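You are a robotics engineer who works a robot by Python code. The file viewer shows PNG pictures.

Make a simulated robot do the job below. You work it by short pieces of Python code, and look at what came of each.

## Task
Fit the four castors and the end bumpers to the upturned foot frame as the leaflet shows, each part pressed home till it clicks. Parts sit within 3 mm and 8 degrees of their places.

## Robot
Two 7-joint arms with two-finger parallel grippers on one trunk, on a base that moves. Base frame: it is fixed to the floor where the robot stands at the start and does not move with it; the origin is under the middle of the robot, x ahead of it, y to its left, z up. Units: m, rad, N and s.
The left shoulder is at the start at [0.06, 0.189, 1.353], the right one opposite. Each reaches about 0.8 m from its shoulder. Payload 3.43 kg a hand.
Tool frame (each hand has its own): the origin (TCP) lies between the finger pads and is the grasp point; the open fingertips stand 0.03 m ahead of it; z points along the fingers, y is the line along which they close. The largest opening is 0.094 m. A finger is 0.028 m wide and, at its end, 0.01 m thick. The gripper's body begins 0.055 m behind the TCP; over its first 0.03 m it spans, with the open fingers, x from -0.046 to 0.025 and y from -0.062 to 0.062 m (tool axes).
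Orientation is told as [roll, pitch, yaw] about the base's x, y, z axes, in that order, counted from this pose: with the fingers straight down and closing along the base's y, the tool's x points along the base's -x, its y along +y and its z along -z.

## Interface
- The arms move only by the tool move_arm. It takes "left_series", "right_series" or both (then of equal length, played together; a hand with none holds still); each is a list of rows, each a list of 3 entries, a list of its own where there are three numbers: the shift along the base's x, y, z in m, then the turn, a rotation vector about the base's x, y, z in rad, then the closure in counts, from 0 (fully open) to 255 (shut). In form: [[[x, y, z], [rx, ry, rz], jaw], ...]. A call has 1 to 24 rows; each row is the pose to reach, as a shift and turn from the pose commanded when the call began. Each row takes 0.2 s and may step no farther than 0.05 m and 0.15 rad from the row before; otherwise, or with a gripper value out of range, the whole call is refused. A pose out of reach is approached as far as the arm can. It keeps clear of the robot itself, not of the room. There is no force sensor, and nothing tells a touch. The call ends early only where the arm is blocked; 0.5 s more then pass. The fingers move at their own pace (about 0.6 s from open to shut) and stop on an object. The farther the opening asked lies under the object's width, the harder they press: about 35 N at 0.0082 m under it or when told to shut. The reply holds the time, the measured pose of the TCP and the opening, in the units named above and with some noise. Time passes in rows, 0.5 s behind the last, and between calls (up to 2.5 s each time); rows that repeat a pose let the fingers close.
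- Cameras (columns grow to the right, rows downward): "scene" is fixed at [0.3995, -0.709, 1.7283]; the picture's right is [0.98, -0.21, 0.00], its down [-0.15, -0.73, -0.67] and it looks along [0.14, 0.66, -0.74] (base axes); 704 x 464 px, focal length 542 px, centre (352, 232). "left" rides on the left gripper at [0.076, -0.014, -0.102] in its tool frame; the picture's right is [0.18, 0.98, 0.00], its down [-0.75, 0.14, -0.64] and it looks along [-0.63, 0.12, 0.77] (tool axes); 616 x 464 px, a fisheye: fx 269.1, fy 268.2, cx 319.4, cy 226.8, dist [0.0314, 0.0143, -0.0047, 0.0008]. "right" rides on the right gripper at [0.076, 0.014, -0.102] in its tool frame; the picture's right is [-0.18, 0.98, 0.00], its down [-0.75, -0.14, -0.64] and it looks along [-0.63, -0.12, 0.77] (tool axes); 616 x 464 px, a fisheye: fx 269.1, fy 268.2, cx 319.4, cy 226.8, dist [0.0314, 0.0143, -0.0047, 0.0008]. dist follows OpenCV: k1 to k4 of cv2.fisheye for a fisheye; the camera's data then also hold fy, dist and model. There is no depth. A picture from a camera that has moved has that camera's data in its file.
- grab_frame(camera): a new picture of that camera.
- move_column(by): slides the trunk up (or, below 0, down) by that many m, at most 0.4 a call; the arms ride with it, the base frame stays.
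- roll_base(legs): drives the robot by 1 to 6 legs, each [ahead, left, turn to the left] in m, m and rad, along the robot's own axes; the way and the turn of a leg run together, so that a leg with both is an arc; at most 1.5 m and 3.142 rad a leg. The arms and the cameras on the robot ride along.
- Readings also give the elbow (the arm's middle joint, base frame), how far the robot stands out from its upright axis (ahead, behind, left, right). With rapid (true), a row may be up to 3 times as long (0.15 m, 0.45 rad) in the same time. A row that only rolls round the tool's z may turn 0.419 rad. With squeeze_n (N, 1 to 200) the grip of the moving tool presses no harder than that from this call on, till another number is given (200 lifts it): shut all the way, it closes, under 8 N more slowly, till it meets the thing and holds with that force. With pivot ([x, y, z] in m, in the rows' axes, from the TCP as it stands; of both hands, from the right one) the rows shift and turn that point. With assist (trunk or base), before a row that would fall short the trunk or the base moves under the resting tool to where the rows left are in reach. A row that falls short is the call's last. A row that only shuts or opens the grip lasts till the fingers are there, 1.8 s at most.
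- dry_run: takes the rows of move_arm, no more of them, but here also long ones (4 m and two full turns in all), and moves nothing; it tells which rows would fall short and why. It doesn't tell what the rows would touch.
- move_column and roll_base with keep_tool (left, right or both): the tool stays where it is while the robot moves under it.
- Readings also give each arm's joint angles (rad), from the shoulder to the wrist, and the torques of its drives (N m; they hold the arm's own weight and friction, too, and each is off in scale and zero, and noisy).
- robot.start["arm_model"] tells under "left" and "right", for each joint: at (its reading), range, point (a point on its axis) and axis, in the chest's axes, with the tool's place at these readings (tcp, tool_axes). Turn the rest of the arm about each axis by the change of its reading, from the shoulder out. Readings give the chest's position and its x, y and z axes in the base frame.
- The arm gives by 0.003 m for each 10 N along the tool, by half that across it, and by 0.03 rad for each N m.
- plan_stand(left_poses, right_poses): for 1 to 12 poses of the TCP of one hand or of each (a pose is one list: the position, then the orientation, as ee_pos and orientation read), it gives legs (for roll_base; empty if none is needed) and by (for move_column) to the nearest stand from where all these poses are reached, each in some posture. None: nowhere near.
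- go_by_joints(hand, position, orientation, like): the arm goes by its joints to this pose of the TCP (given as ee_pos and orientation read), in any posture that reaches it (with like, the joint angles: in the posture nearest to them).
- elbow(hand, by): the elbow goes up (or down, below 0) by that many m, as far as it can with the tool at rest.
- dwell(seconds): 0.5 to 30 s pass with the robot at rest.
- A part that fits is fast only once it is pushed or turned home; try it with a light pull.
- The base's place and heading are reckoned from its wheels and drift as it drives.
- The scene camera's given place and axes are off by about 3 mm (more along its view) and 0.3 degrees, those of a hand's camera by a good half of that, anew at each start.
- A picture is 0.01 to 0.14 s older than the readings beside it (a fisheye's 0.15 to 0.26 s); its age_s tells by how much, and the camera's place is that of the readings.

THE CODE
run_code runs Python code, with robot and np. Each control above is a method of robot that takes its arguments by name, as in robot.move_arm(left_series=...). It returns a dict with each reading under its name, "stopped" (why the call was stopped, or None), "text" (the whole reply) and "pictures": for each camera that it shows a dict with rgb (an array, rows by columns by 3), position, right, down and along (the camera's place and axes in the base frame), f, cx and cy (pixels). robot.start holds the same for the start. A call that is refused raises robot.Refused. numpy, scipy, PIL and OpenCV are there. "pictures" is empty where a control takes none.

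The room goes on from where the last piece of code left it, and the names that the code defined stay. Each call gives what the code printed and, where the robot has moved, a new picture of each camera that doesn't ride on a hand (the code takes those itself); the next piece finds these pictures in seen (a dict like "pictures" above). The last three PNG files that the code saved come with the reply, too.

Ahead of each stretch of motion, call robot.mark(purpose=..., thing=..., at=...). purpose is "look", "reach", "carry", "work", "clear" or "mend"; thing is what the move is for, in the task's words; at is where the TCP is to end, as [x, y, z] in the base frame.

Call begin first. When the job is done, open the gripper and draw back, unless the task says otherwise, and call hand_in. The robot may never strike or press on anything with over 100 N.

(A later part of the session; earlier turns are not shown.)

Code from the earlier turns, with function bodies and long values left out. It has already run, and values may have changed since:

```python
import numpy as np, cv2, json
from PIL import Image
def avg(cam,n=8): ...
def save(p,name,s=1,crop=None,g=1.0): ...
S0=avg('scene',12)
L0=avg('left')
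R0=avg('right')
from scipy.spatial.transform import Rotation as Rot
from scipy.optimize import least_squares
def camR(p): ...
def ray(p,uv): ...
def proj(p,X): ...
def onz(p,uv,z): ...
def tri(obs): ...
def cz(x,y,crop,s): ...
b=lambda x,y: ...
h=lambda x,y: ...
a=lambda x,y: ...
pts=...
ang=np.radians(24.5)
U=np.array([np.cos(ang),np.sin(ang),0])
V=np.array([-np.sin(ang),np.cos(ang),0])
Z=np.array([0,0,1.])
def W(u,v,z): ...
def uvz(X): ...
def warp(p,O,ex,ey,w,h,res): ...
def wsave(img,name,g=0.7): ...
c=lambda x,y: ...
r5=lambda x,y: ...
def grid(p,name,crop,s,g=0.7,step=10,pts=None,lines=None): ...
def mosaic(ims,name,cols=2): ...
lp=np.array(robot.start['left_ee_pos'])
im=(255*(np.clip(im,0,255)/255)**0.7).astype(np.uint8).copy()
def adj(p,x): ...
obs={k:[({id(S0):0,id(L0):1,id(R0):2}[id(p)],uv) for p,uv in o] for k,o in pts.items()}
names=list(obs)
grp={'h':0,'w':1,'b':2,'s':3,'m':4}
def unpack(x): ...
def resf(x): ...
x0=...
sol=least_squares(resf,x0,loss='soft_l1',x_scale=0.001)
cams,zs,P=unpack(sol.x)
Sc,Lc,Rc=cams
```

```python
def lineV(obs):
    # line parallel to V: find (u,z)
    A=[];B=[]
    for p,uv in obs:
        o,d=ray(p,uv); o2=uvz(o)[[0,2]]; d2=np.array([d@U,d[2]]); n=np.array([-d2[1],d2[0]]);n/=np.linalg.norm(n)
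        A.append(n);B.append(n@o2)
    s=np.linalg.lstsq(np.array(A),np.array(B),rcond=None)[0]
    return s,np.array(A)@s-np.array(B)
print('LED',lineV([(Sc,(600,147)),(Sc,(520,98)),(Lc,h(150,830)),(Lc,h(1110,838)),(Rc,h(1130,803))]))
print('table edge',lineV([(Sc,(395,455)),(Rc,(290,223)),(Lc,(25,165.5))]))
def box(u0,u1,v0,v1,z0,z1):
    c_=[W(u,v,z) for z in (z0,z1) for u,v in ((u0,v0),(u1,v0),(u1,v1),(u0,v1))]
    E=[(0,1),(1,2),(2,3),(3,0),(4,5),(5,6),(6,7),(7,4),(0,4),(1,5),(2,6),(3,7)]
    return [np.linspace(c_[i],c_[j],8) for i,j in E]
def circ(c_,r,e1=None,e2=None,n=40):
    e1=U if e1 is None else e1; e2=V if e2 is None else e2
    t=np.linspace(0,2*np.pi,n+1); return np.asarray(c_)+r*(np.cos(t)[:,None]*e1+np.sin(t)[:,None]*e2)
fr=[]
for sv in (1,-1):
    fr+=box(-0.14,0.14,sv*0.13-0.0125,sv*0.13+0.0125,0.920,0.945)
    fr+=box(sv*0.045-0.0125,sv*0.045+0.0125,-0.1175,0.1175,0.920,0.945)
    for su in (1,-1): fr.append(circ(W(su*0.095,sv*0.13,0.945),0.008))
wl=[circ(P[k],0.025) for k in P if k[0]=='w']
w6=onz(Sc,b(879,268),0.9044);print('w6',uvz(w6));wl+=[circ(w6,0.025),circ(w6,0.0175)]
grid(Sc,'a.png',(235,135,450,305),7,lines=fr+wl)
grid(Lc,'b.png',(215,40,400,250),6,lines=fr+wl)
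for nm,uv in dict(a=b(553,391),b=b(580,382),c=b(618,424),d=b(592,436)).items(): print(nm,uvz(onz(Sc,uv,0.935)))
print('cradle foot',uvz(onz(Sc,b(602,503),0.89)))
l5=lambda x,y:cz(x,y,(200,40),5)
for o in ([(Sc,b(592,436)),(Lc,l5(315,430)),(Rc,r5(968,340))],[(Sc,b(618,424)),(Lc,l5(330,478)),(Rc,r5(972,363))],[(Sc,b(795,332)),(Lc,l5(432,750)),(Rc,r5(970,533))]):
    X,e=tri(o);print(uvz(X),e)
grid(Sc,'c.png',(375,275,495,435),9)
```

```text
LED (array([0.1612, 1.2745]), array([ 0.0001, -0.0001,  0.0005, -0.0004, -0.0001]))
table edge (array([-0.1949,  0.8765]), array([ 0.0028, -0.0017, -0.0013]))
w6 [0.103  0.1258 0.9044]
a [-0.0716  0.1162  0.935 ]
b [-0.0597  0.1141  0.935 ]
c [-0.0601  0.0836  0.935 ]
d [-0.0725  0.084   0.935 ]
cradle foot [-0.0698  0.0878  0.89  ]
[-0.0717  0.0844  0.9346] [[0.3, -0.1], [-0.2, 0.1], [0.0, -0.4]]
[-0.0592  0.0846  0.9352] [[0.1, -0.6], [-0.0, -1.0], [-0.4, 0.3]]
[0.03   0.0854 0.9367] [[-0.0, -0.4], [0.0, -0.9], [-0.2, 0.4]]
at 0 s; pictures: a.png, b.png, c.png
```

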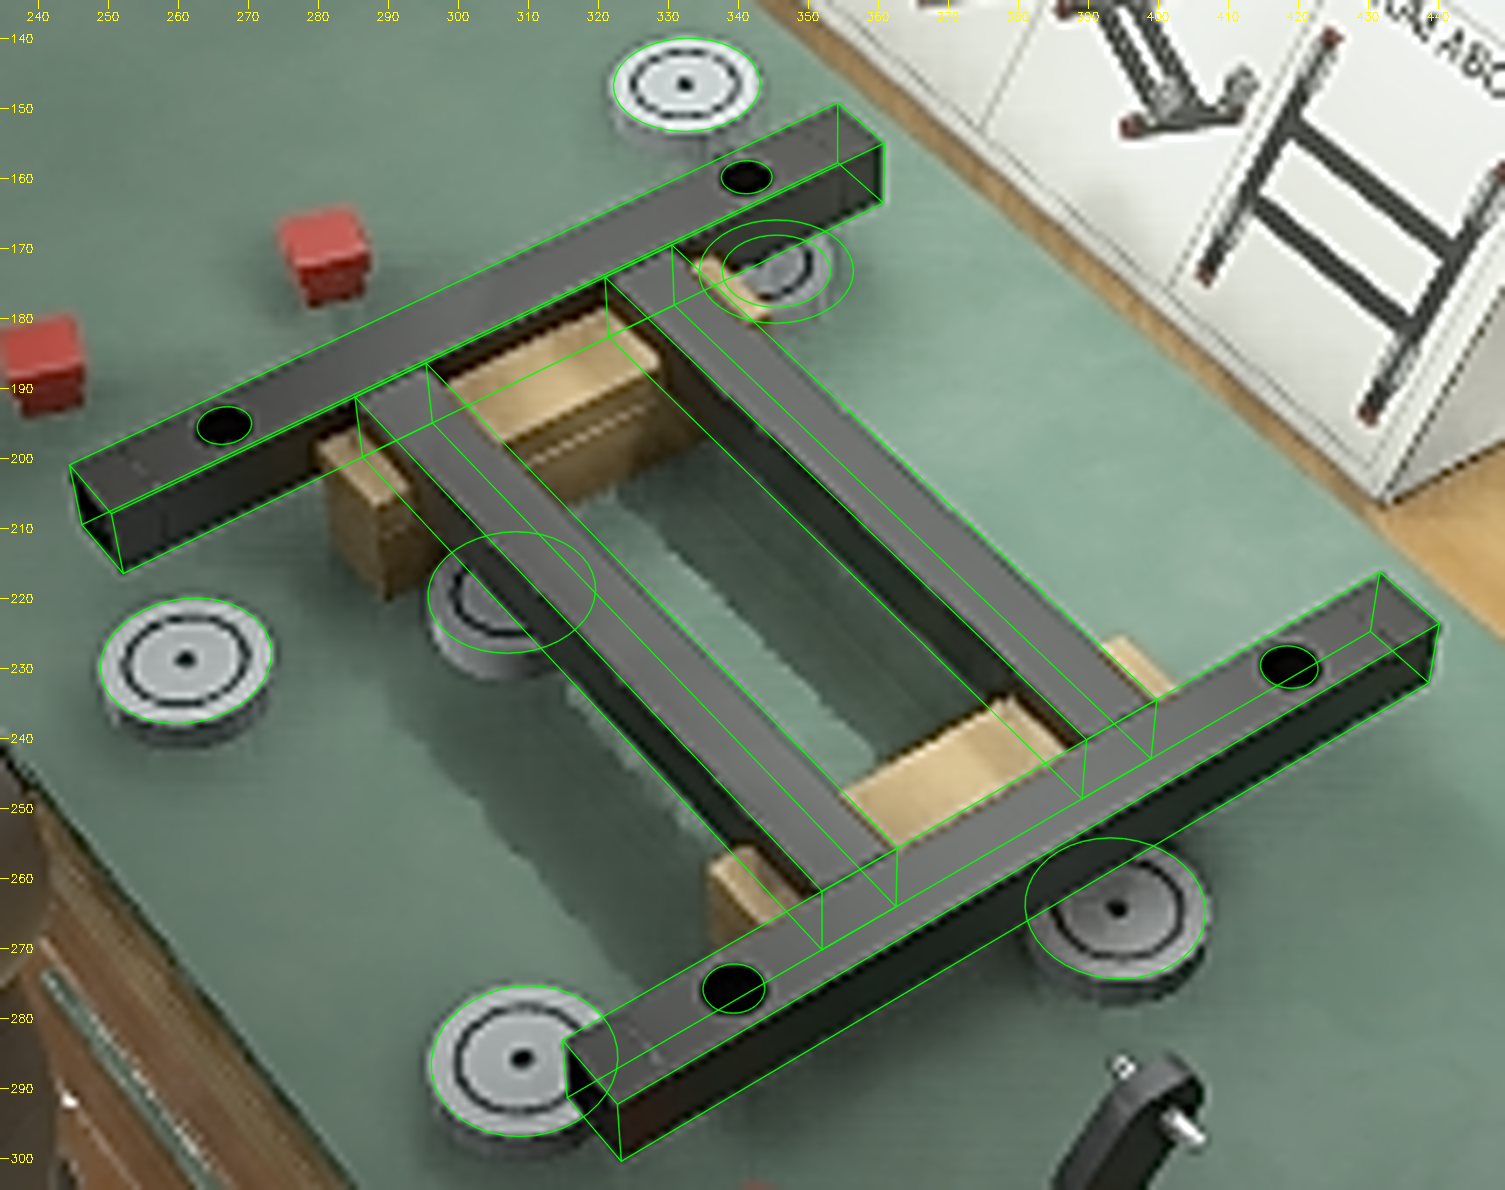

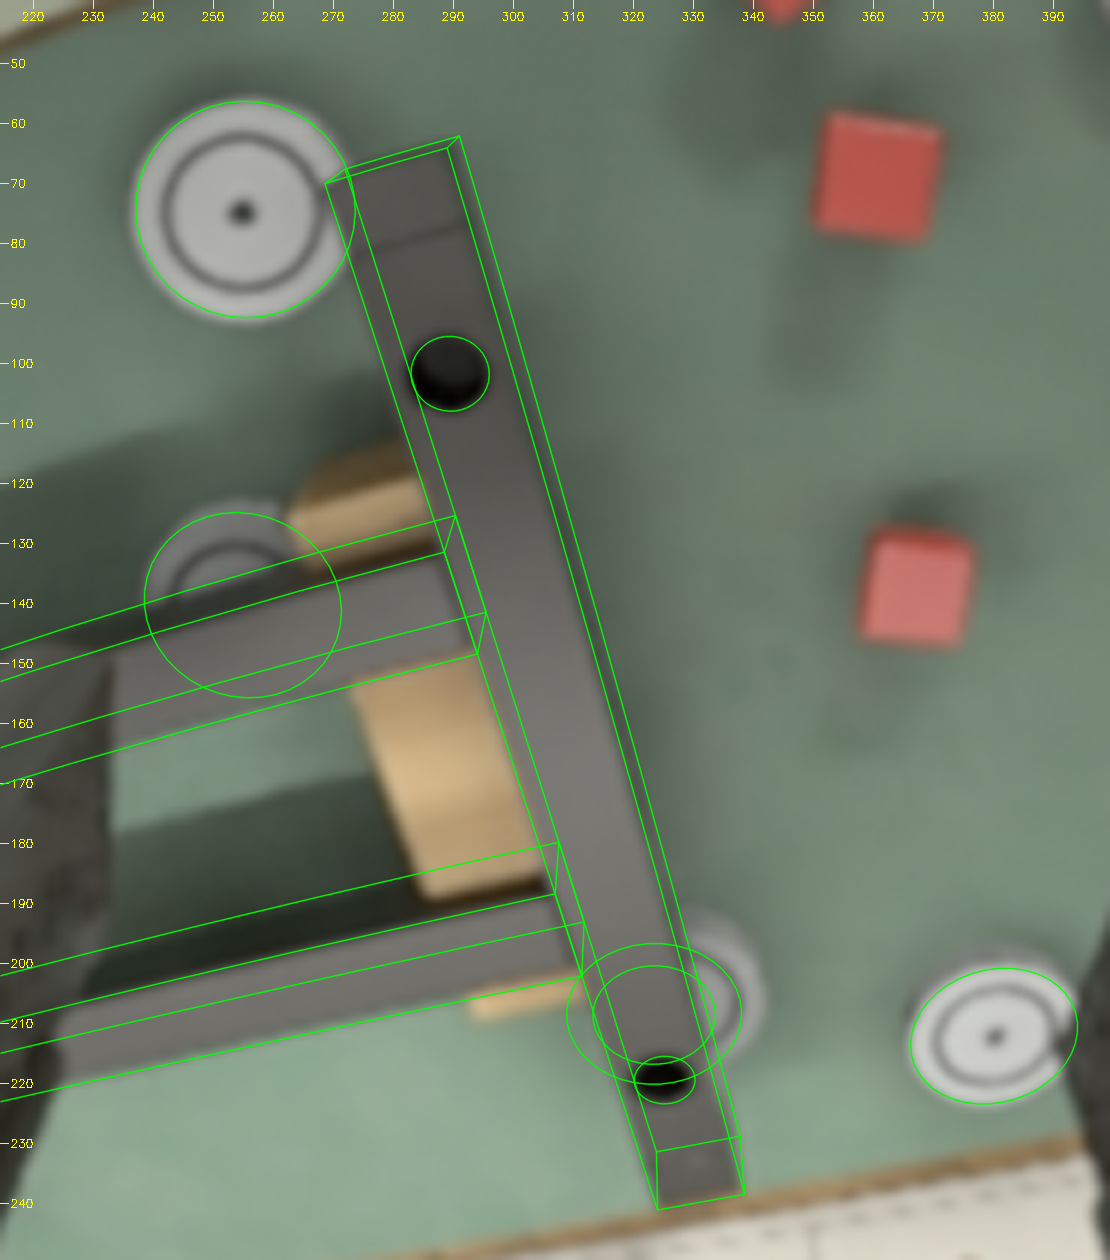

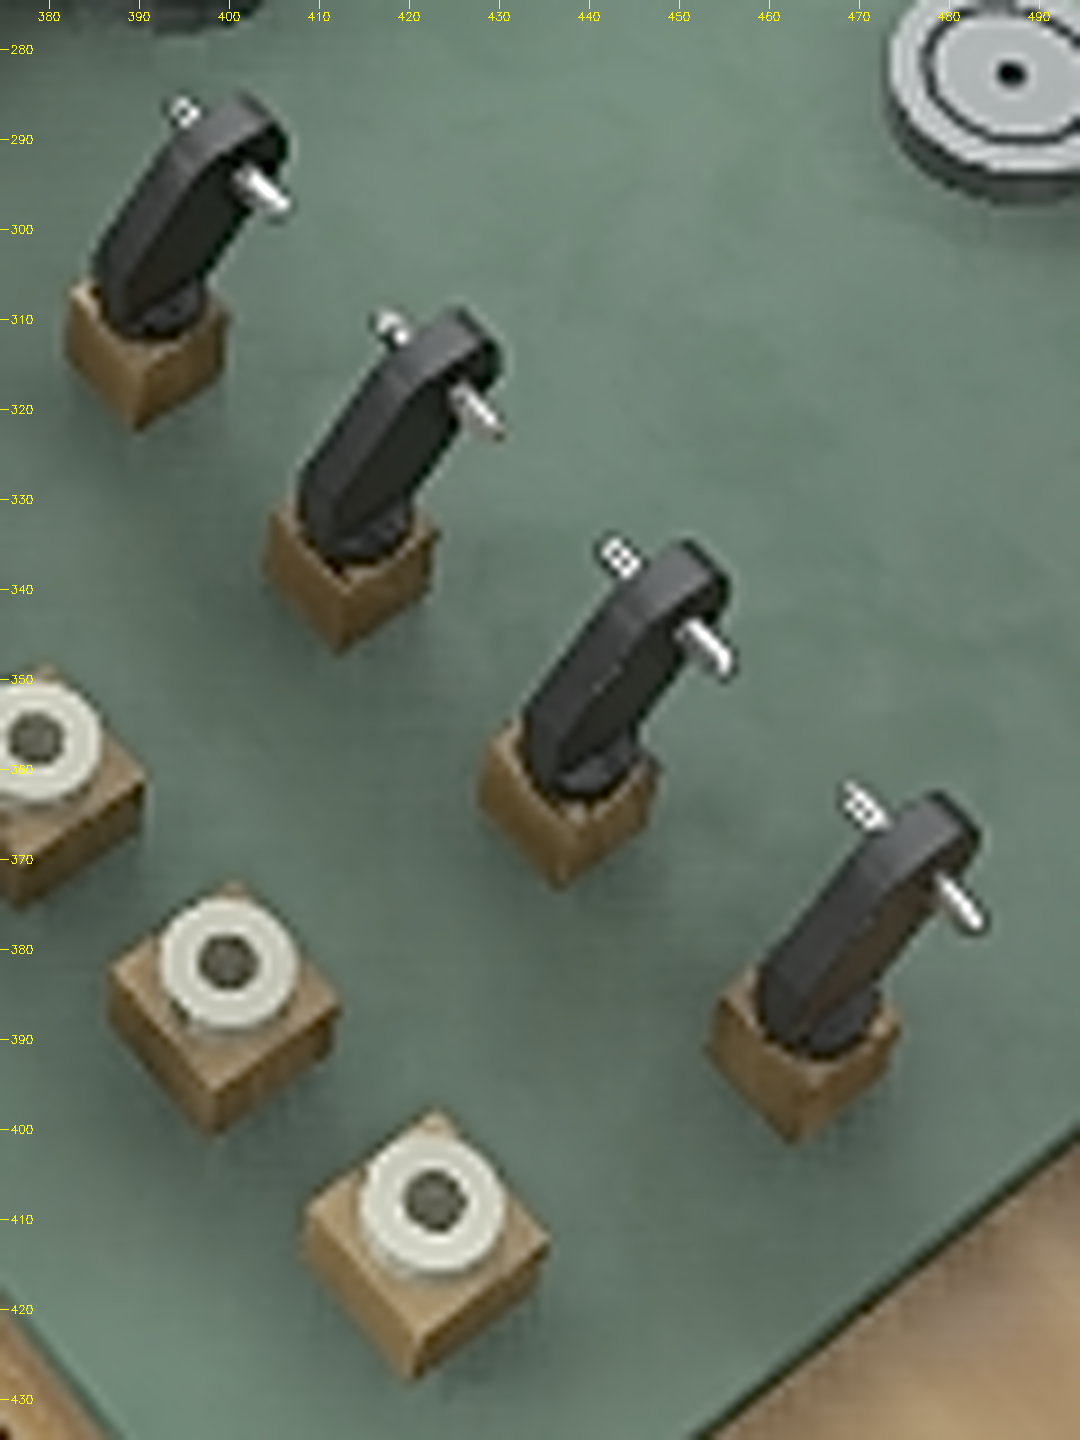

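```python
for nm,uv in dict(tip=(395,39),l=(350,9),r=(465,12),mid=(425,30)).items():
    print('cloth',nm,[uvz(onz(Sc,uv,z)) for z in (1.26,1.28,1.30,1.32)])
for uv in [(690,197),(640,165),(700,180)]: print('shelf',[uvz(onz(Sc,uv,z)) for z in (1.28,1.30)])
def onv(p,uv,v):
    o,d=ray(p,uv); return o+d*(v-uvz(o)[1])/(d@V)
def onu(p,uv,u):
    o,d=ray(p,uv); return o+d*(u-uvz(o)[0])/(d@U)
l7=lambda x,y:cz(x,y,(30,110),7)
for o in ([(Sc,(394.2,286.3)),(Lc,l7(617,666))],[(Sc,(417.2,309.8)),(Lc,l7(482,718))],[(Sc,(442.3,335.3)),(Lc,l7(367,765))],[(Sc,(469.3,362.8)),(Lc,l7(267,806))]):
    X,e=tri(o);print('pin',uvz(X),e)
for uv in [(406,297.3),(429.8,322),(455.2,348.2),(483,377)]: print('pin2',uvz(onz(Sc,uv,0.96)))
for uv in [(389.8,322.4),(412.5,347.3),(436.8,373.3),(463,401.8),(420.3,428.3)]: print('foot',uvz(onz(Sc,uv,0.89)))
X=uvz(onz(Sc,(420.3,428.3),0.89));print('sock holder top',uvz(onv(Sc,(421.2,423.5),X[1])))
X=uvz(onz(Sc,(463,401.8),0.89));print('body holder top',uvz(onv(Sc,(464,394),X[1])))
for uv in [(408.3,409.5),(423,397.6),(435.6,412.2),(421.2,423.5)]: print(uvz(onz(Sc,uv,0.908)))
print('flange',np.linalg.norm(onz(Sc,(414.5,408),0.921)-onz(Sc,(431,408),0.921)),np.linalg.norm(onz(Sc,(419.4,408),0.921)-onz(Sc,(426.5,408),0.921)))
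ims=[]
for p,v in ((Sc,-0.405),(Lc,-0.23),(Lc,-0.285)):
    im=warp(p,W(-0.08,v,0.99),U,-Z,500,550,0.0002)
    im=(255*(np.clip(im,0,255)/255)**0.55).astype(np.uint8).copy()
    for x in range(-80,20,10):
        X=(x+80)*5;cv2.line(im,(X,0),(X,550),(255,255,0),1);cv2.putText(im,str(x),(X+2,14),0,0.4,(255,255,0),1)
    for z in range(880,990,10):
        Y=(990-z)*5;cv2.line(im,(0,Y),(500,Y),(255,255,0),1);cv2.putText(im,str(z),(2,Y-2),0,0.4,(255,255,0),1)
    ims.append(im)
mosaic(ims,'a.png',3)
grid(R0,'b.png',(340,0,616,464),3,step=20)
grid(L0,'c.png',(0,300,616,464),2,step=20,g=0.5)
```

```text
cloth tip [array([0.1414, 0.0282, 1.26  ]), array([0.1168, 0.0001, 1.28  ]), array([ 0.0922, -0.028 ,  1.3   ]), array([ 0.0677, -0.0561,  1.32  ])]
cloth l [array([0.1445, 0.1629, 1.26  ]), array([0.1198, 0.129 , 1.28  ]), array([0.0951, 0.0952, 1.3   ]), array([0.0704, 0.0613, 1.32  ])]
cloth r [array([0.3073, 0.0282, 1.26  ]), array([0.2756, 0.0001, 1.28  ]), array([ 0.2439, -0.028 ,  1.3   ]), array([ 0.2123, -0.056 ,  1.32  ])]
cloth mid [array([0.2036, 0.0213, 1.26  ]), array([ 0.1763, -0.0065,  1.28  ]), array([ 0.1491, -0.0343,  1.3   ]), array([ 0.1219, -0.0621,  1.32  ])]
shelf [array([ 0.1615, -0.4933,  1.28  ]), array([ 0.1349, -0.4993,  1.3   ])]
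shelf [array([ 0.1644, -0.4243,  1.28  ]), array([ 0.1377, -0.4334,  1.3   ])]
shelf [array([ 0.1988, -0.484 ,  1.28  ]), array([ 0.1705, -0.4904,  1.3   ])]
pin [-0.0337 -0.2115  0.953 ] [[0.2, -0.1], [-0.1, -0.2]]
pin [-0.0336 -0.2731  0.953 ] [[0.1, -0.1], [-0.0, -0.2]]
pin [-0.0332 -0.3354  0.9529] [[0.1, -0.1], [-0.0, -0.1]]
pin [-0.0333 -0.3977  0.9531] [[0.1, -0.1], [-0.0, -0.1]]
pin2 [-0.0362 -0.2455  0.96  ]
pin2 [-0.0366 -0.3071  0.96  ]
pin2 [-0.0368 -0.3678  0.96  ]
pin2 [-0.0372 -0.4296  0.96  ]
foot [-0.0593 -0.2356  0.89  ]
foot [-0.0595 -0.2987  0.89  ]
foot [-0.0589 -0.3606  0.89  ]
foot [-0.0588 -0.4233  0.89  ]
foot [-0.1434 -0.4152  0.89  ]
sock holder top [-0.1439 -0.4152  0.9091]
body holder top [-0.0638 -0.4233  0.9244]
[-0.145 -0.386  0.908]
[-0.1133 -0.3848  0.908 ]
[-0.1134 -0.4146  0.908 ]
[-0.1435 -0.4149  0.908 ]
flange 0.0255593970730737 0.010998282058290157
at 0 s; pictures: a.png, b.png, c.png
```

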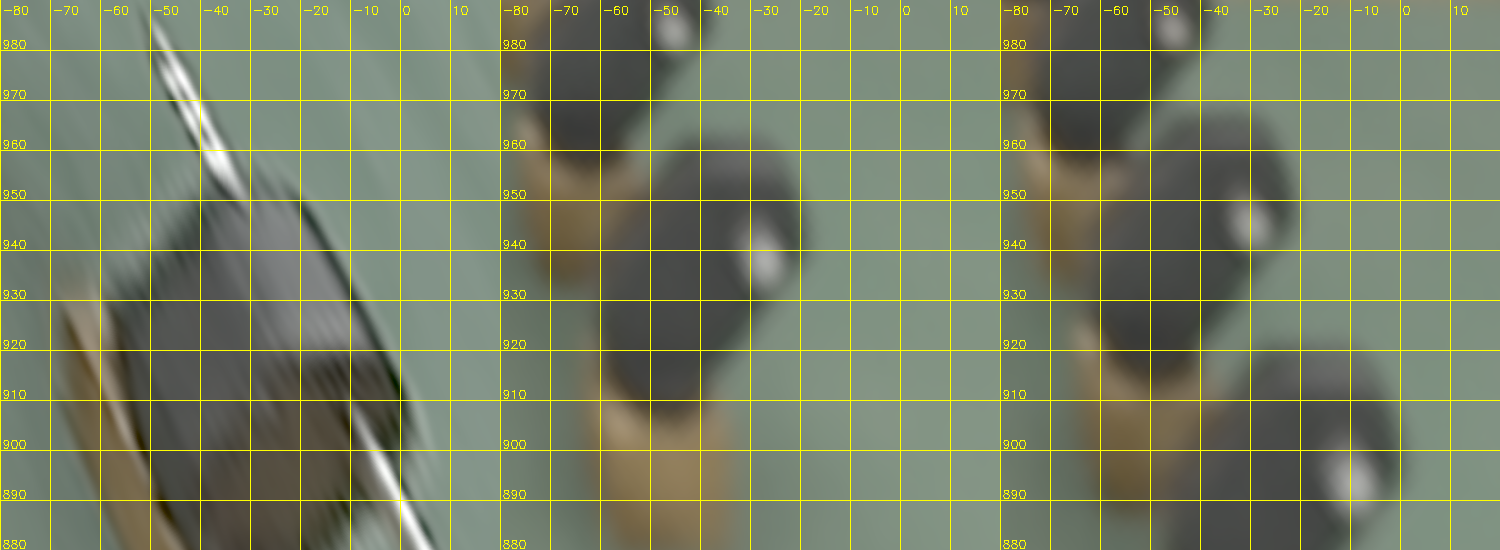

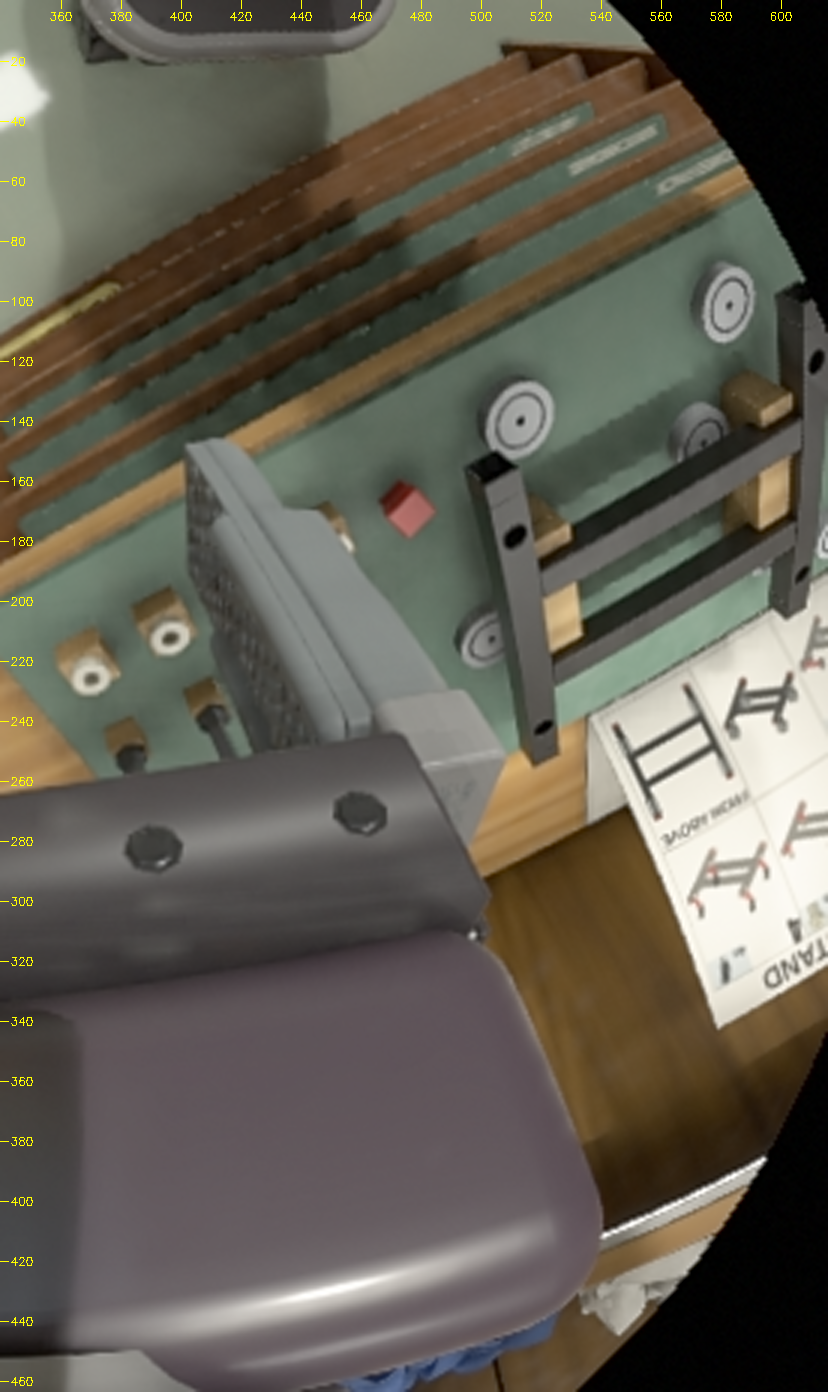

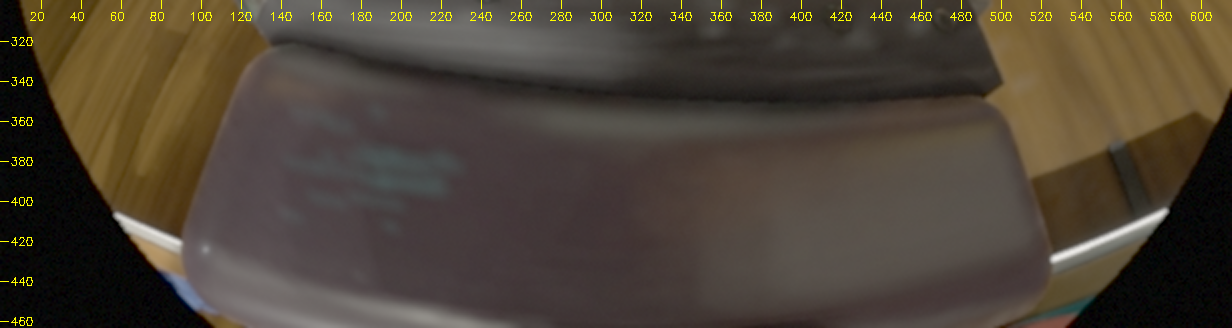

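```python
grid(R0,'a.png',(290,0,616,150),5,step=20,g=0.55)
grid(S0,'b.png',(0,200,330,464),4,step=20,g=0.45)
grid(L0,'c.png',(180,0,420,60),6,step=20,g=0.55)
BR,e=tri([(Sc,c(788,1343)),(Rc,r5(680,845))]);print(uvz(BR),e)
TR,e=tri([(Sc,c(1260,503)),(Rc,r5(898,1362))]);print(uvz(TR),e)
print(uvz(onz(Sc,c(788,1343),0.887)),uvz(onz(Sc,c(35,692),0.887)),uvz(onz(Sc,c(1215,1105),0.887)))
v_=uvz(onz(Sc,c(788,1343),0.887))[1];print(uvz(onv(Sc,c(1260,503),v_)))
r=robot.dry_run(left_series=[[[0.05,0,-0.05],[0,0,0],0]]);print(r)
```

```text
[ 0.2067 -0.0548  0.8829] [[-0.1, -0.3], [-0.2, -0.0]]
[ 0.3279 -0.0657  1.1477] [[-1.1, -1.7], [-1.5, -0.2]]
[ 0.2032 -0.0583  0.887 ] [0.207  0.3624 0.887 ] [ 0.3917 -0.0593  0.887 ]
[ 0.3426 -0.0583  1.1346]
{'stopped': None, 'text': 'every row is in reach', 'every row is in reach': '', 'pictures': {}}
at 0 s; pictures: scene, a.png, b.png, c.png
```

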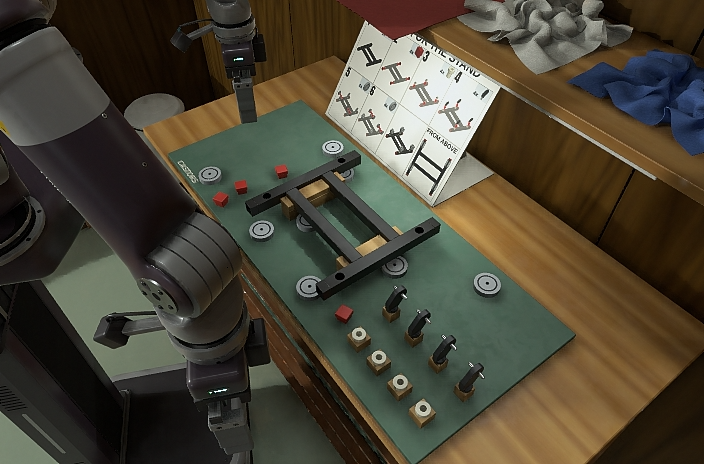

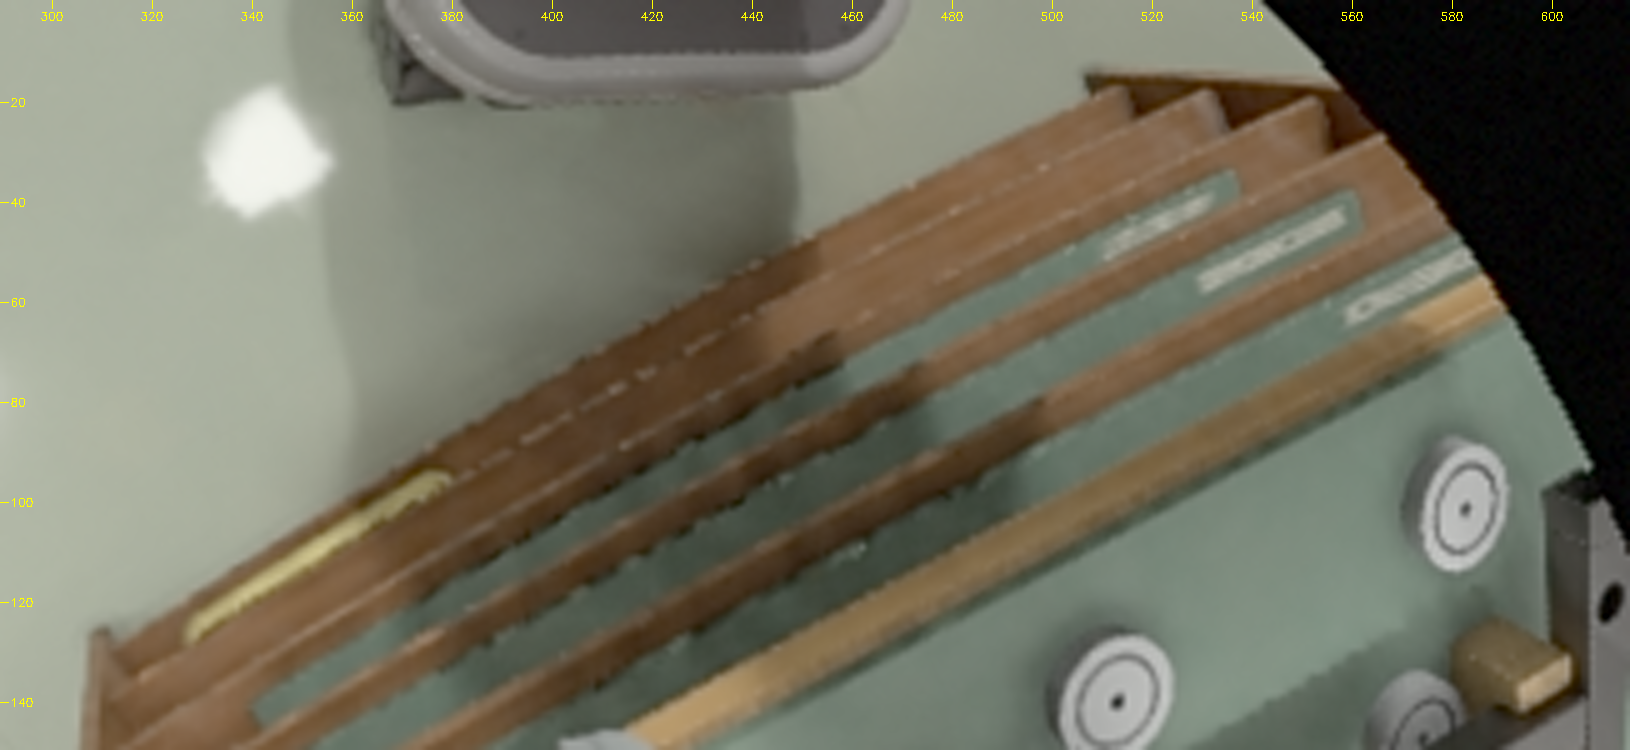

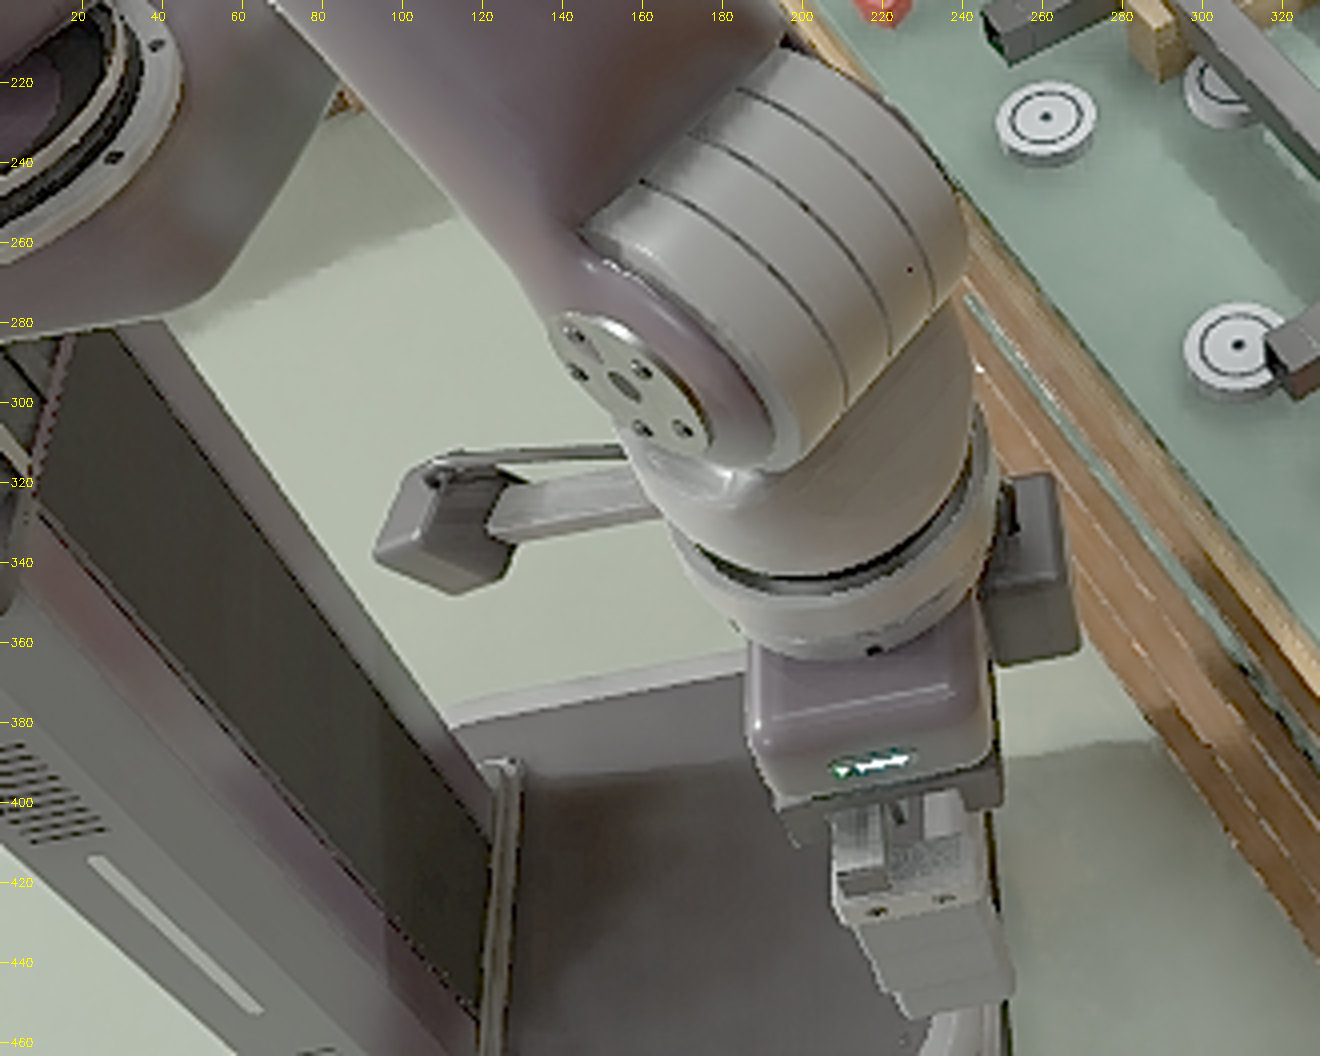

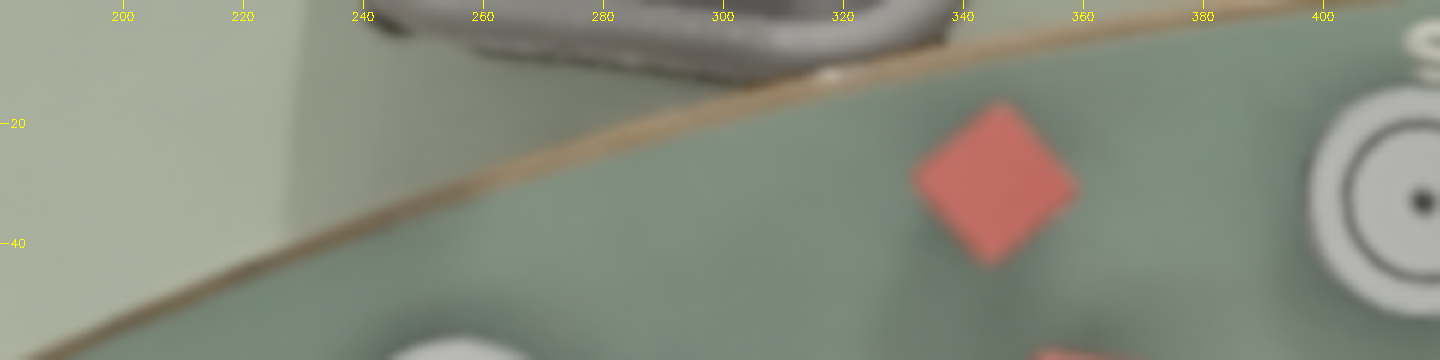

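```python
for z in (0.15,0.2,0.25,0.3):
    print(z,'R',[onz(Rc,uv,z)[:2] for uv in [(366.5,0),(376,12),(393,20),(420,19),(452,17.5),(465,12),(471,2)]])
    print(z,'L',[onz(Lc,uv,z)[:2] for uv in [(242,0),(258,6),(305,12),(330,9),(339,0)]])
    print(z,'S',[onz(Sc,uv,z)[:2] for uv in [(112,376),(185,362),(250,400),(252,455)]])
print('bench foot',uvz(onz(Rc,(507,15),0)),uvz(onz(Rc,(308,126),0)))
print('low shelf',[uvz(onu(Rc,uv,-0.18)) for uv in [(510,17),(420,64),(313,130),(530,17)]])
print('col',onz(Sc,(130,392),0.25))
def ony(p,uv,y):
    o,d=ray(p,uv); return o+d*(y-o[1])/d[1]
print('chest',[ony(Sc,uv,y) for uv,y in [((55,272),-0.15),((85,218),0.0),((85,218),0.1),((55,272),-0.1)]])
print('wrist r',np.linalg.norm(ony(Sc,(241,250),-0.4255)-np.array([0.3304,-0.4255,1.3988])))
AM=robot.start['arm_model']
for hd in ('left','right'):
    m=AM[hd];p_=np.array(m['point']);print(np.linalg.norm(np.diff(p_,axis=0),axis=1))
```

```text
0.15 R [array([ 0.1343, -0.208 ]), array([ 0.186 , -0.1784]), array([ 0.2238, -0.1156]), array([ 0.2256, -0.0045]), array([0.2207, 0.1353]), array([0.1961, 0.1964]), array([0.1522, 0.2271])]
0.15 L [array([ 0.2023, -0.1714]), array([ 0.2216, -0.1068]), array([0.2233, 0.0716]), array([0.195 , 0.1603]), array([0.1534, 0.1859])]
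0.15 S [array([-0.1778,  0.2426]), array([0.0483, 0.2453]), array([0.2429, 0.0727]), array([ 0.235 , -0.0949])]
0.2 R [array([ 0.1395, -0.2168]), array([ 0.1889, -0.1885]), array([ 0.2252, -0.1284]), array([ 0.2268, -0.0221]), array([0.2222, 0.1116]), array([0.1986, 0.17  ]), array([0.1567, 0.1994])]
0.2 L [array([ 0.207 , -0.1575]), array([ 0.2254, -0.0958]), array([0.227 , 0.0747]), array([0.2   , 0.1595]), array([0.1602, 0.1839])]
0.2 S [array([-0.1595,  0.2124]), array([0.0595, 0.2151]), array([0.2478, 0.0479]), array([ 0.2402, -0.1143])]
0.25 R [array([ 0.1447, -0.2256]), array([ 0.1919, -0.1986]), array([ 0.2265, -0.1412]), array([ 0.2281, -0.0398]), array([0.2237, 0.0878]), array([0.2011, 0.1436]), array([0.1611, 0.1717])]
0.25 L [array([ 0.2116, -0.1436]), array([ 0.2292, -0.0847]), array([0.2307, 0.0779]), array([0.2049, 0.1587]), array([0.1671, 0.182 ])]
0.25 S [array([-0.1412,  0.1823]), array([0.0706, 0.1848]), array([0.2528, 0.0231]), array([ 0.2454, -0.1338])]
0.3 R [array([ 0.15  , -0.2344]), array([ 0.1949, -0.2087]), array([ 0.2278, -0.1541]), array([ 0.2294, -0.0574]), array([0.2251, 0.0641]), array([0.2037, 0.1173]), array([0.1656, 0.144 ])]
0.3 L [array([ 0.2163, -0.1297]), array([ 0.233 , -0.0737]), array([0.2344, 0.081 ]), array([0.2099, 0.1579]), array([0.1739, 0.18  ])]
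0.3 S [array([-0.1229,  0.1521]), array([0.0817, 0.1546]), array([ 0.2578, -0.0016]), array([ 0.2506, -0.1532])]
bench foot [-0.1173  0.5701 -0.    ] [-0.1186 -0.5922  0.    ]
low shelf [array([-0.18  ,  0.3801,  0.3003]), array([-0.18  , -0.051 ,  0.3266]), array([-0.18  , -0.5087,  0.3431]), array([-0.18  ,  0.3888,  0.4103])]
col [-0.0858  0.1191  0.25  ]
chest [array([ 0.0791, -0.15  ,  1.1095]), array([0.0882, 0.    , 1.0661]), array([0.0443, 0.1   , 0.9729]), array([ 0.0504, -0.1   ,  1.0543])]
wrist r 0.04098279634930643
[0.1    0.1587 0.1625 0.0933 0.1839 0.07  ]
[0.1    0.1587 0.1625 0.0932 0.1839 0.07  ]
at 0 s; pictures: none, as the robot has not moved
```

```python
import scipy.ndimage as ndi
ps=[robot.grab_frame(camera='left')['pictures']['left'] for i in range(10)]
print('pos noise',np.std([p['position'] for p in ps],0)*1000,np.std([p['along'] for p in ps],0)*1000, ps[0]['position'],ps[1]['position'])
print('img noise',np.std([p['rgb'][100:200,350:450].astype(float) for p in ps],0).mean())
print(robot.grab_frame(camera='left')['taken'])
# ---------- edge fitter
def samp(img,q):
    return np.stack([ndi.map_coordinates(img[...,c_],[q[...,1],q[...,0]],order=1,mode='nearest') for c_ in range(img.shape[2])],-1)
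def feat(p,mode='rgb',sig=0.6):
    a=np.asarray(p['rgb'],np.float32)
    if mode=='gray': a=a.mean(2,keepdims=True)
    elif mode=='red': a=(a[...,0]-a[...,1])[...,None]
    elif mode=='green': a=(a[...,1]-0.5*(a[...,0]+a[...,2]))[...,None]
    return ndi.gaussian_filter(a,(sig,sig,0))
def find_edges(p,img,X,Tg,rng=3,pol=None,thr=2.0):
    # X Nx3 points, Tg Nx3 tangents; pol: +1/-1 gradient sign along normal (left-of-tangent), 2 dark line, 0 any
    q=proj(p,X);t=proj(p,X+Tg*1e-4)-q;t/=np.linalg.norm(t,axis=1,keepdims=True)+1e-12;n=np.stack([-t[:,1],t[:,0]],1)
    s=np.arange(-rng-0.5,rng+0.51,0.25)
    pr=np.mean([samp(img,q[:,None,:]+s[None,:,None]*n[:,None,:]+k*t[:,None,:]) for k in (-0.7,0,0.7)],0)
    g=(pr[:,4:]-pr[:,:-4]);s2=s[2:-2]
    G=np.linalg.norm(g,axis=2)/np.sqrt(g.shape[2])
    if pol is not None:
        pol=np.broadcast_to(pol,(len(X),))
        gm=g.mean(2)
        G=np.where((np.abs(pol)==1)[:,None],gm*pol[:,None],G)
        if (pol==2).any():
            pm=pr.mean(2);D=(ndi.gaussian_filter1d(pm,6,axis=1,mode='nearest')-ndi.gaussian_filter1d(pm,1.5,axis=1,mode='nearest'))[:,2:-2]
            G=np.where((pol==2)[:,None],D,G)
    i=np.argmax(G,1);ok=(i>0)&(i<len(s2)-1);ii=np.clip(i,1,len(s2)-2);r_=np.arange(len(X))
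    a_,b_,c_=G[r_,ii-1],G[r_,ii],G[r_,ii+1]
    off=s2[ii]+0.25*np.clip(0.5*(a_-c_)/np.minimum(a_-2*b_+c_,-1e-9),-1,1)
    H,Wd=img.shape[:2]
    ok&=(b_>thr)&(q[:,0]>3)&(q[:,0]<Wd-4)&(q[:,1]>3)&(q[:,1]<H-4)
    return q+off[:,None]*n,n,ok,b_
def seg(a,b_,n=8,m=0.12):
    a=np.asarray(a,float);b_=np.asarray(b_,float);t=np.linspace(m,1-m,n)[:,None]
    return a+t*(b_-a),np.tile((b_-a)/np.linalg.norm(b_-a),(n,1))
def arc(c_,r,e1,e2,n=32,t0=0,t1=2*np.pi):
    t=np.linspace(t0,t1,n,endpoint=False)[:,None]
    return c_+r*(np.cos(t)*e1+np.sin(t)*e2),-np.sin(t)*e1+np.cos(t)*e2
def cat(L_): return np.concatenate([l[0] for l in L_]),np.concatenate([l[1] for l in L_])
def fit(model,x0,views,rngs=(4,2.5,1.5),prior=None,sig=0.3,verbose=True,thr=2.0):
    # model(x,i)->(X,T[,pol]); views: list of (p,img)
    x=np.array(x0,float)
    for rg in rngs:
        E=[]
        for i,(p,img) in enumerate(views):
            m=model(x,i);E.append(find_edges(p,img,m[0],m[1],rg,m[2] if len(m)>2 else None,thr))
        def rf(x):
            r=[]
            for i,(p,img) in enumerate(views):
                e,n,ok,_=E[i];r.append((((proj(p,model(x,i)[0])-e)*n).sum(1)/sig)[ok])
            return np.concatenate(r)
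        def rr(x):
            r=rf(x); r=np.sign(r)*np.sqrt(np.log1p(r**2/2)*2)
            return np.r_[r,((x-np.array(x0))/np.array(prior)) if prior is not None else []]
        s=least_squares(rr,x,x_scale=np.array(prior) if prior is not None else 1e-3,diff_step=None);x=s.x
    r=rf(x)*sig
    try: sd=np.sqrt(np.diag(np.linalg.inv(s.jac.T@s.jac)))
    except: sd=None
    if verbose: print('  n',len(r),'/',sum(len(e[0]) for e in E),'med|r| %.2f'%np.median(np.abs(r)),'sd*1e3',None if sd is None else np.round(sd*1e3,2))
    fit.E=E
    return x
def dirs(th): return np.cos(th)*U+np.sin(th)*V,-np.sin(th)*U+np.cos(th)*V
def sq(c_,e1,e2,hw,n=8):
    K=[c_+hw*(a*e1+b_*e2) for a,b_ in((1,1),(-1,1),(-1,-1),(1,-1))]
    return [seg(K[i],K[(i+1)%4],n) for i in range(4)]
BUMP={}
for k,vs,y0 in [('b1',(Sc,Lc),0.4),('b2',(Sc,Lc),-0.35),('b3',(Sc,Lc),-0.35),('b4',(Sc,Rc),0.35)]:
    best=None
    views=[(p,feat(p,'rgb')) for p in vs]
    def mdl(x,i): return cat(sq(W(x[0],x[1],x[2]),*dirs(x[3]),x[4]))
    u0=uvz(P[k])
    for y in np.radians(np.arange(-45,45,10)):
        X_,T_=mdl([*u0,y,0.013],0);sc=sum(find_edges(p,img,X_,T_,0.5)[3].sum() for p,img in views)
        if best is None or sc>best[0]: best=(sc,y)
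    x=fit(mdl,[*u0,best[1],0.013],views,(1.5,1.2,1),prior=[0.003,0.003,0.002,0.2,0.002]);BUMP[k]=x;print(k,x[:3],np.degrees(x[3]),x[4]*2)
def bumper_lines(c_,ax,e1,hw=0.013,ht=0.010,pw=0.0105,L_=0.024):
    e2=np.cross(ax,e1);Ls=[]
    for w_,z0,z1 in((hw,0,ht),(pw,ht,L_)):
        K=[[c_+ax*z+w_*(a*e1+b_*e2) for a,b_ in((1,1),(-1,1),(-1,-1),(1,-1),(1,1))] for z in(z0,z1)]
        Ls+=[np.array(K[0]),np.array(K[1])]+[np.array([K[0][i],K[1][i]]) for i in range(4)]
    return Ls
ims=[]
for k,x in BUMP.items():
    for p in ((Sc,Lc) if k!='b4' else (Sc,Rc)):
        q=proj(p,W(*x[:3])).astype(int)
        ims.append(grid(p,None,(q[0]-16,q[1]-16,q[0]+16,q[1]+16),13,step=0,lines=bumper_lines(W(*x[:3]),-Z,dirs(x[3])[0],x[4])))
mosaic(ims,'a.png',4)
```

```text
pos noise [0. 0. 0.] [0. 0. 0.] [0.3074 0.1414 1.2783] [0.3074 0.1414 1.2783]
img noise 2.545328371656788

  n 64 / 64 med|r| 0.10 sd*1e3 [ 0.09  0.11  0.23 10.08  0.06]
b1 [-0.1636  0.2171  0.9134] 28.16966750842771 0.025047947706921574
  n 63 / 64 med|r| 0.17 sd*1e3 [ 0.12  0.14  0.31 12.63  0.08]
b2 [-0.11    0.2258  0.9132] -19.510995178105077 0.024928062732122364
  n 64 / 64 med|r| 0.17 sd*1e3 [ 0.18  0.16  0.32 14.59  0.09]
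b3 [-0.011   0.2176  0.9134] -15.984525032036004 0.024093809148295207
  n 64 / 64 med|r| 0.20 sd*1e3 [ 0.29  0.22  0.46 14.72  0.09]
b4 [-0.1218 -0.1802  0.9147] 21.752385428273286 0.02332794374093838
at 0 s; pictures: a.png
```

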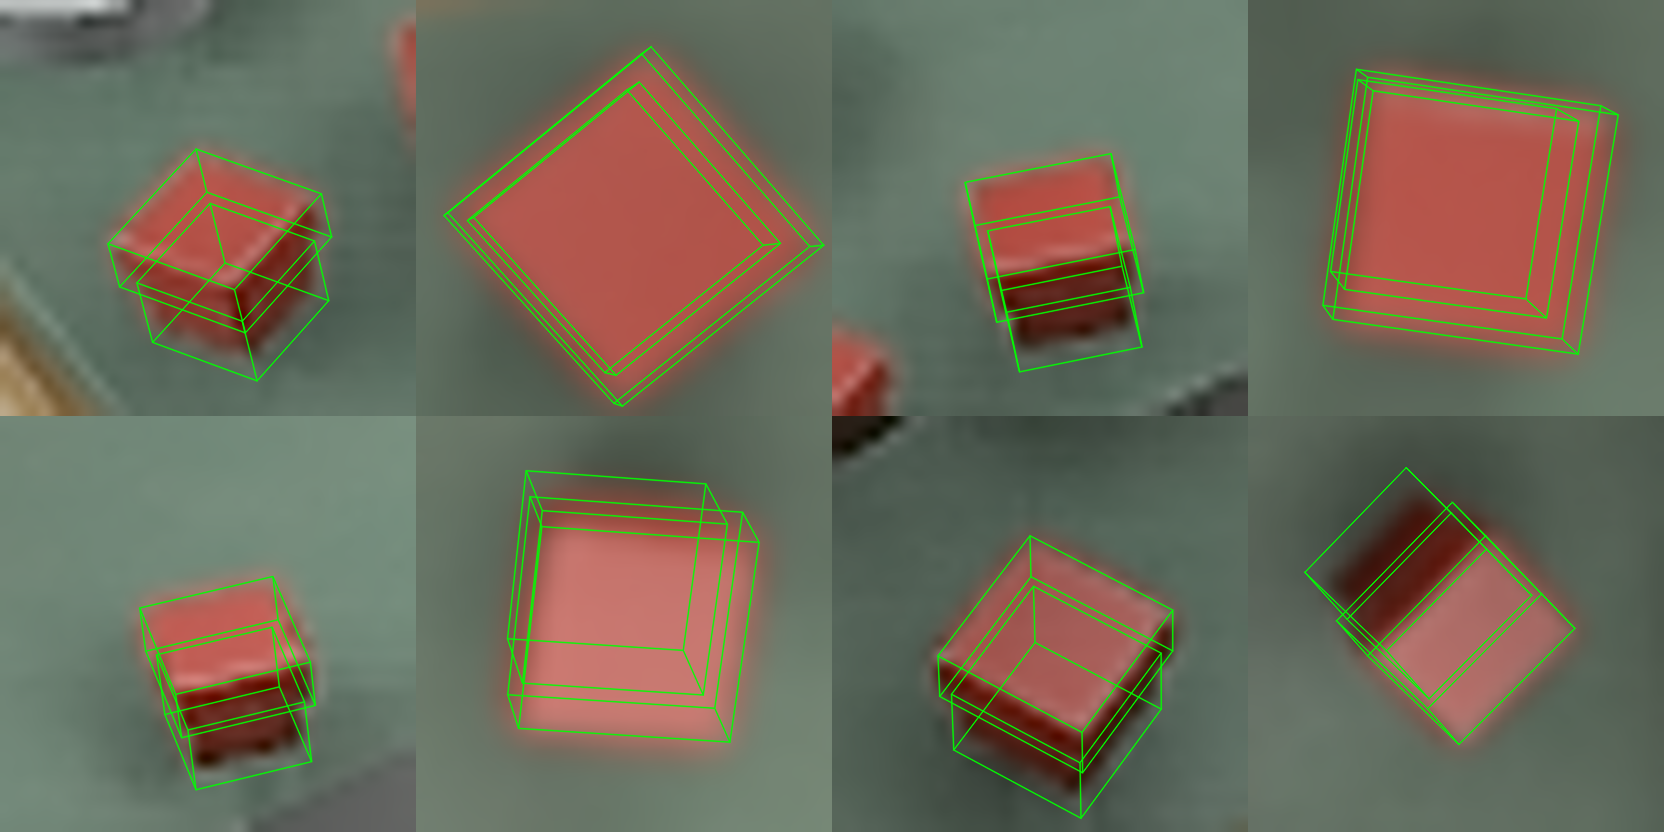

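```python
def rv(v): return Rot.from_rotvec(v).as_matrix()
def fk(hd,q,chest,Rc_):
    m=AM[hd];R_=np.eye(3);t=np.zeros(3);Pn=[];Ax=[]
    for i in range(7):
        p_=np.array(m['point'][i]);a_=np.array(m['axis'][i]);a_=a_/np.linalg.norm(a_)
        Pn.append(R_@p_+t);Ax.append(R_@a_)
        Ri=cv2.Rodrigues(a_*(q[i]-m['at'][i]))[0];t=R_@(p_-Ri@p_)+t;R_=R_@Ri
    tcp=R_@np.array(m['tcp'])+t;Rt=R_@np.array(m['tool_axes']).T
    return chest+Rc_@tcp,Rc_@Rt,chest+np.array(Pn)@Rc_.T,np.array(Ax)@Rc_.T
def orient2R(o): return Rot.from_euler('xyz',o).as_matrix()@np.diag([-1.,1,-1])
def R2orient(R_): return Rot.from_matrix(R_@np.diag([-1.,1,-1])).as_euler('xyz')
def TR_(zd,xd):
    zd=np.array(zd,float);zd/=np.linalg.norm(zd);xd=np.array(xd,float);xd-=zd*(xd@zd);xd/=np.linalg.norm(xd)
    return np.array([xd,np.cross(zd,xd),zd]).T
def stand(u,v,hd=ang,z=1.352):
    return W(u,v,z),rv(Z*hd)
def ik_all(hd,p,R_,st,n=25):
    # analytic family over forearm pitch
    chest,Rc_=st;m=AM[hd];sg=1 if hd=='left' else -1
    pl=Rc_.T@(p-chest);Rl=Rc_.T@R_;w=pl-0.205*Rl[:,2];sh=np.array([0.0585,0.1888*sg,0.0004]);d=w-sh
    az=np.arctan2(d[1],d[0]);r=np.hypot(d[0],d[1]);out=[]
    for ph in np.radians(np.arange(90,250,2.5)):
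        f=ph-0.130;e=np.array([r-0.2726*np.sin(f),d[2]-0.2726*np.cos(f)]);D=np.linalg.norm(e)
        c3=(D*D-0.1587**2-0.1625**2)/(2*0.1587*0.1625)
        if abs(c3)>1: continue
        for s3 in (1,-1):
            b3=s3*np.arccos(c3);a2=np.arctan2(e[0],e[1])-np.arctan2(0.1625*np.sin(b3),0.1587+0.1625*np.cos(b3))
            q2=a2+0.002;q3=b3-0.215;q4=ph-q2-q3
            ex=np.array([np.cos(az),np.sin(az),0]);ey=np.array([-np.sin(az),np.cos(az),0]);fz=np.sin(ph)*ex+np.cos(ph)*Z
            F=np.array([np.cross(ey,fz),ey,fz]).T;M=F.T@Rl
            for s6 in (1,-1):
                q6=s6*np.arccos(np.clip(M[2,2],-1,1));a5=np.arctan2(s6*M[1,2],s6*M[0,2]);a7=np.arctan2(s6*M[2,1],-s6*M[2,0])
                q=np.array([az*sg,q2,q3,q4,-a5*sg,q6,-a7*sg]);rg=np.array(m['range'])
                mg=np.minimum(q-rg[:,0],rg[:,1]-q).min()
                if mg>0: out.append((mg,q,np.degrees(ph)))
    return out
st0=(np.array(robot.start['chest position']),np.array(robot.start['chest axes']).T)
for hd in ('left','right'):
    p_=np.array(robot.start[hd+'_ee_pos']);R_=rv([0.2,-0.3,0.1])@orient2R(robot.start[hd+'_orientation'])
    o=ik_all(hd,p_,R_,st0);q=max(o,key=lambda t:t[0])[1];f=fk(hd,q,*st0);print(q,f[0]-p_,Rot.from_matrix(f[1]@R_.T).as_rotvec())
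```

```text
[-0.271   0.1304  0.5727  2.0895 -1.1776  0.3057  1.4993] [ 0.0001  0.0009 -0.0004] [-0.0008 -0.0012  0.0001]
[ 0.9192  0.3791  0.2962  1.9427 -2.4949 -0.6223  1.571 ] [0.0001 0.0007 0.    ] [-0.001  -0.0013  0.0001]
at 0 s; pictures: none, as the robot has not moved
```

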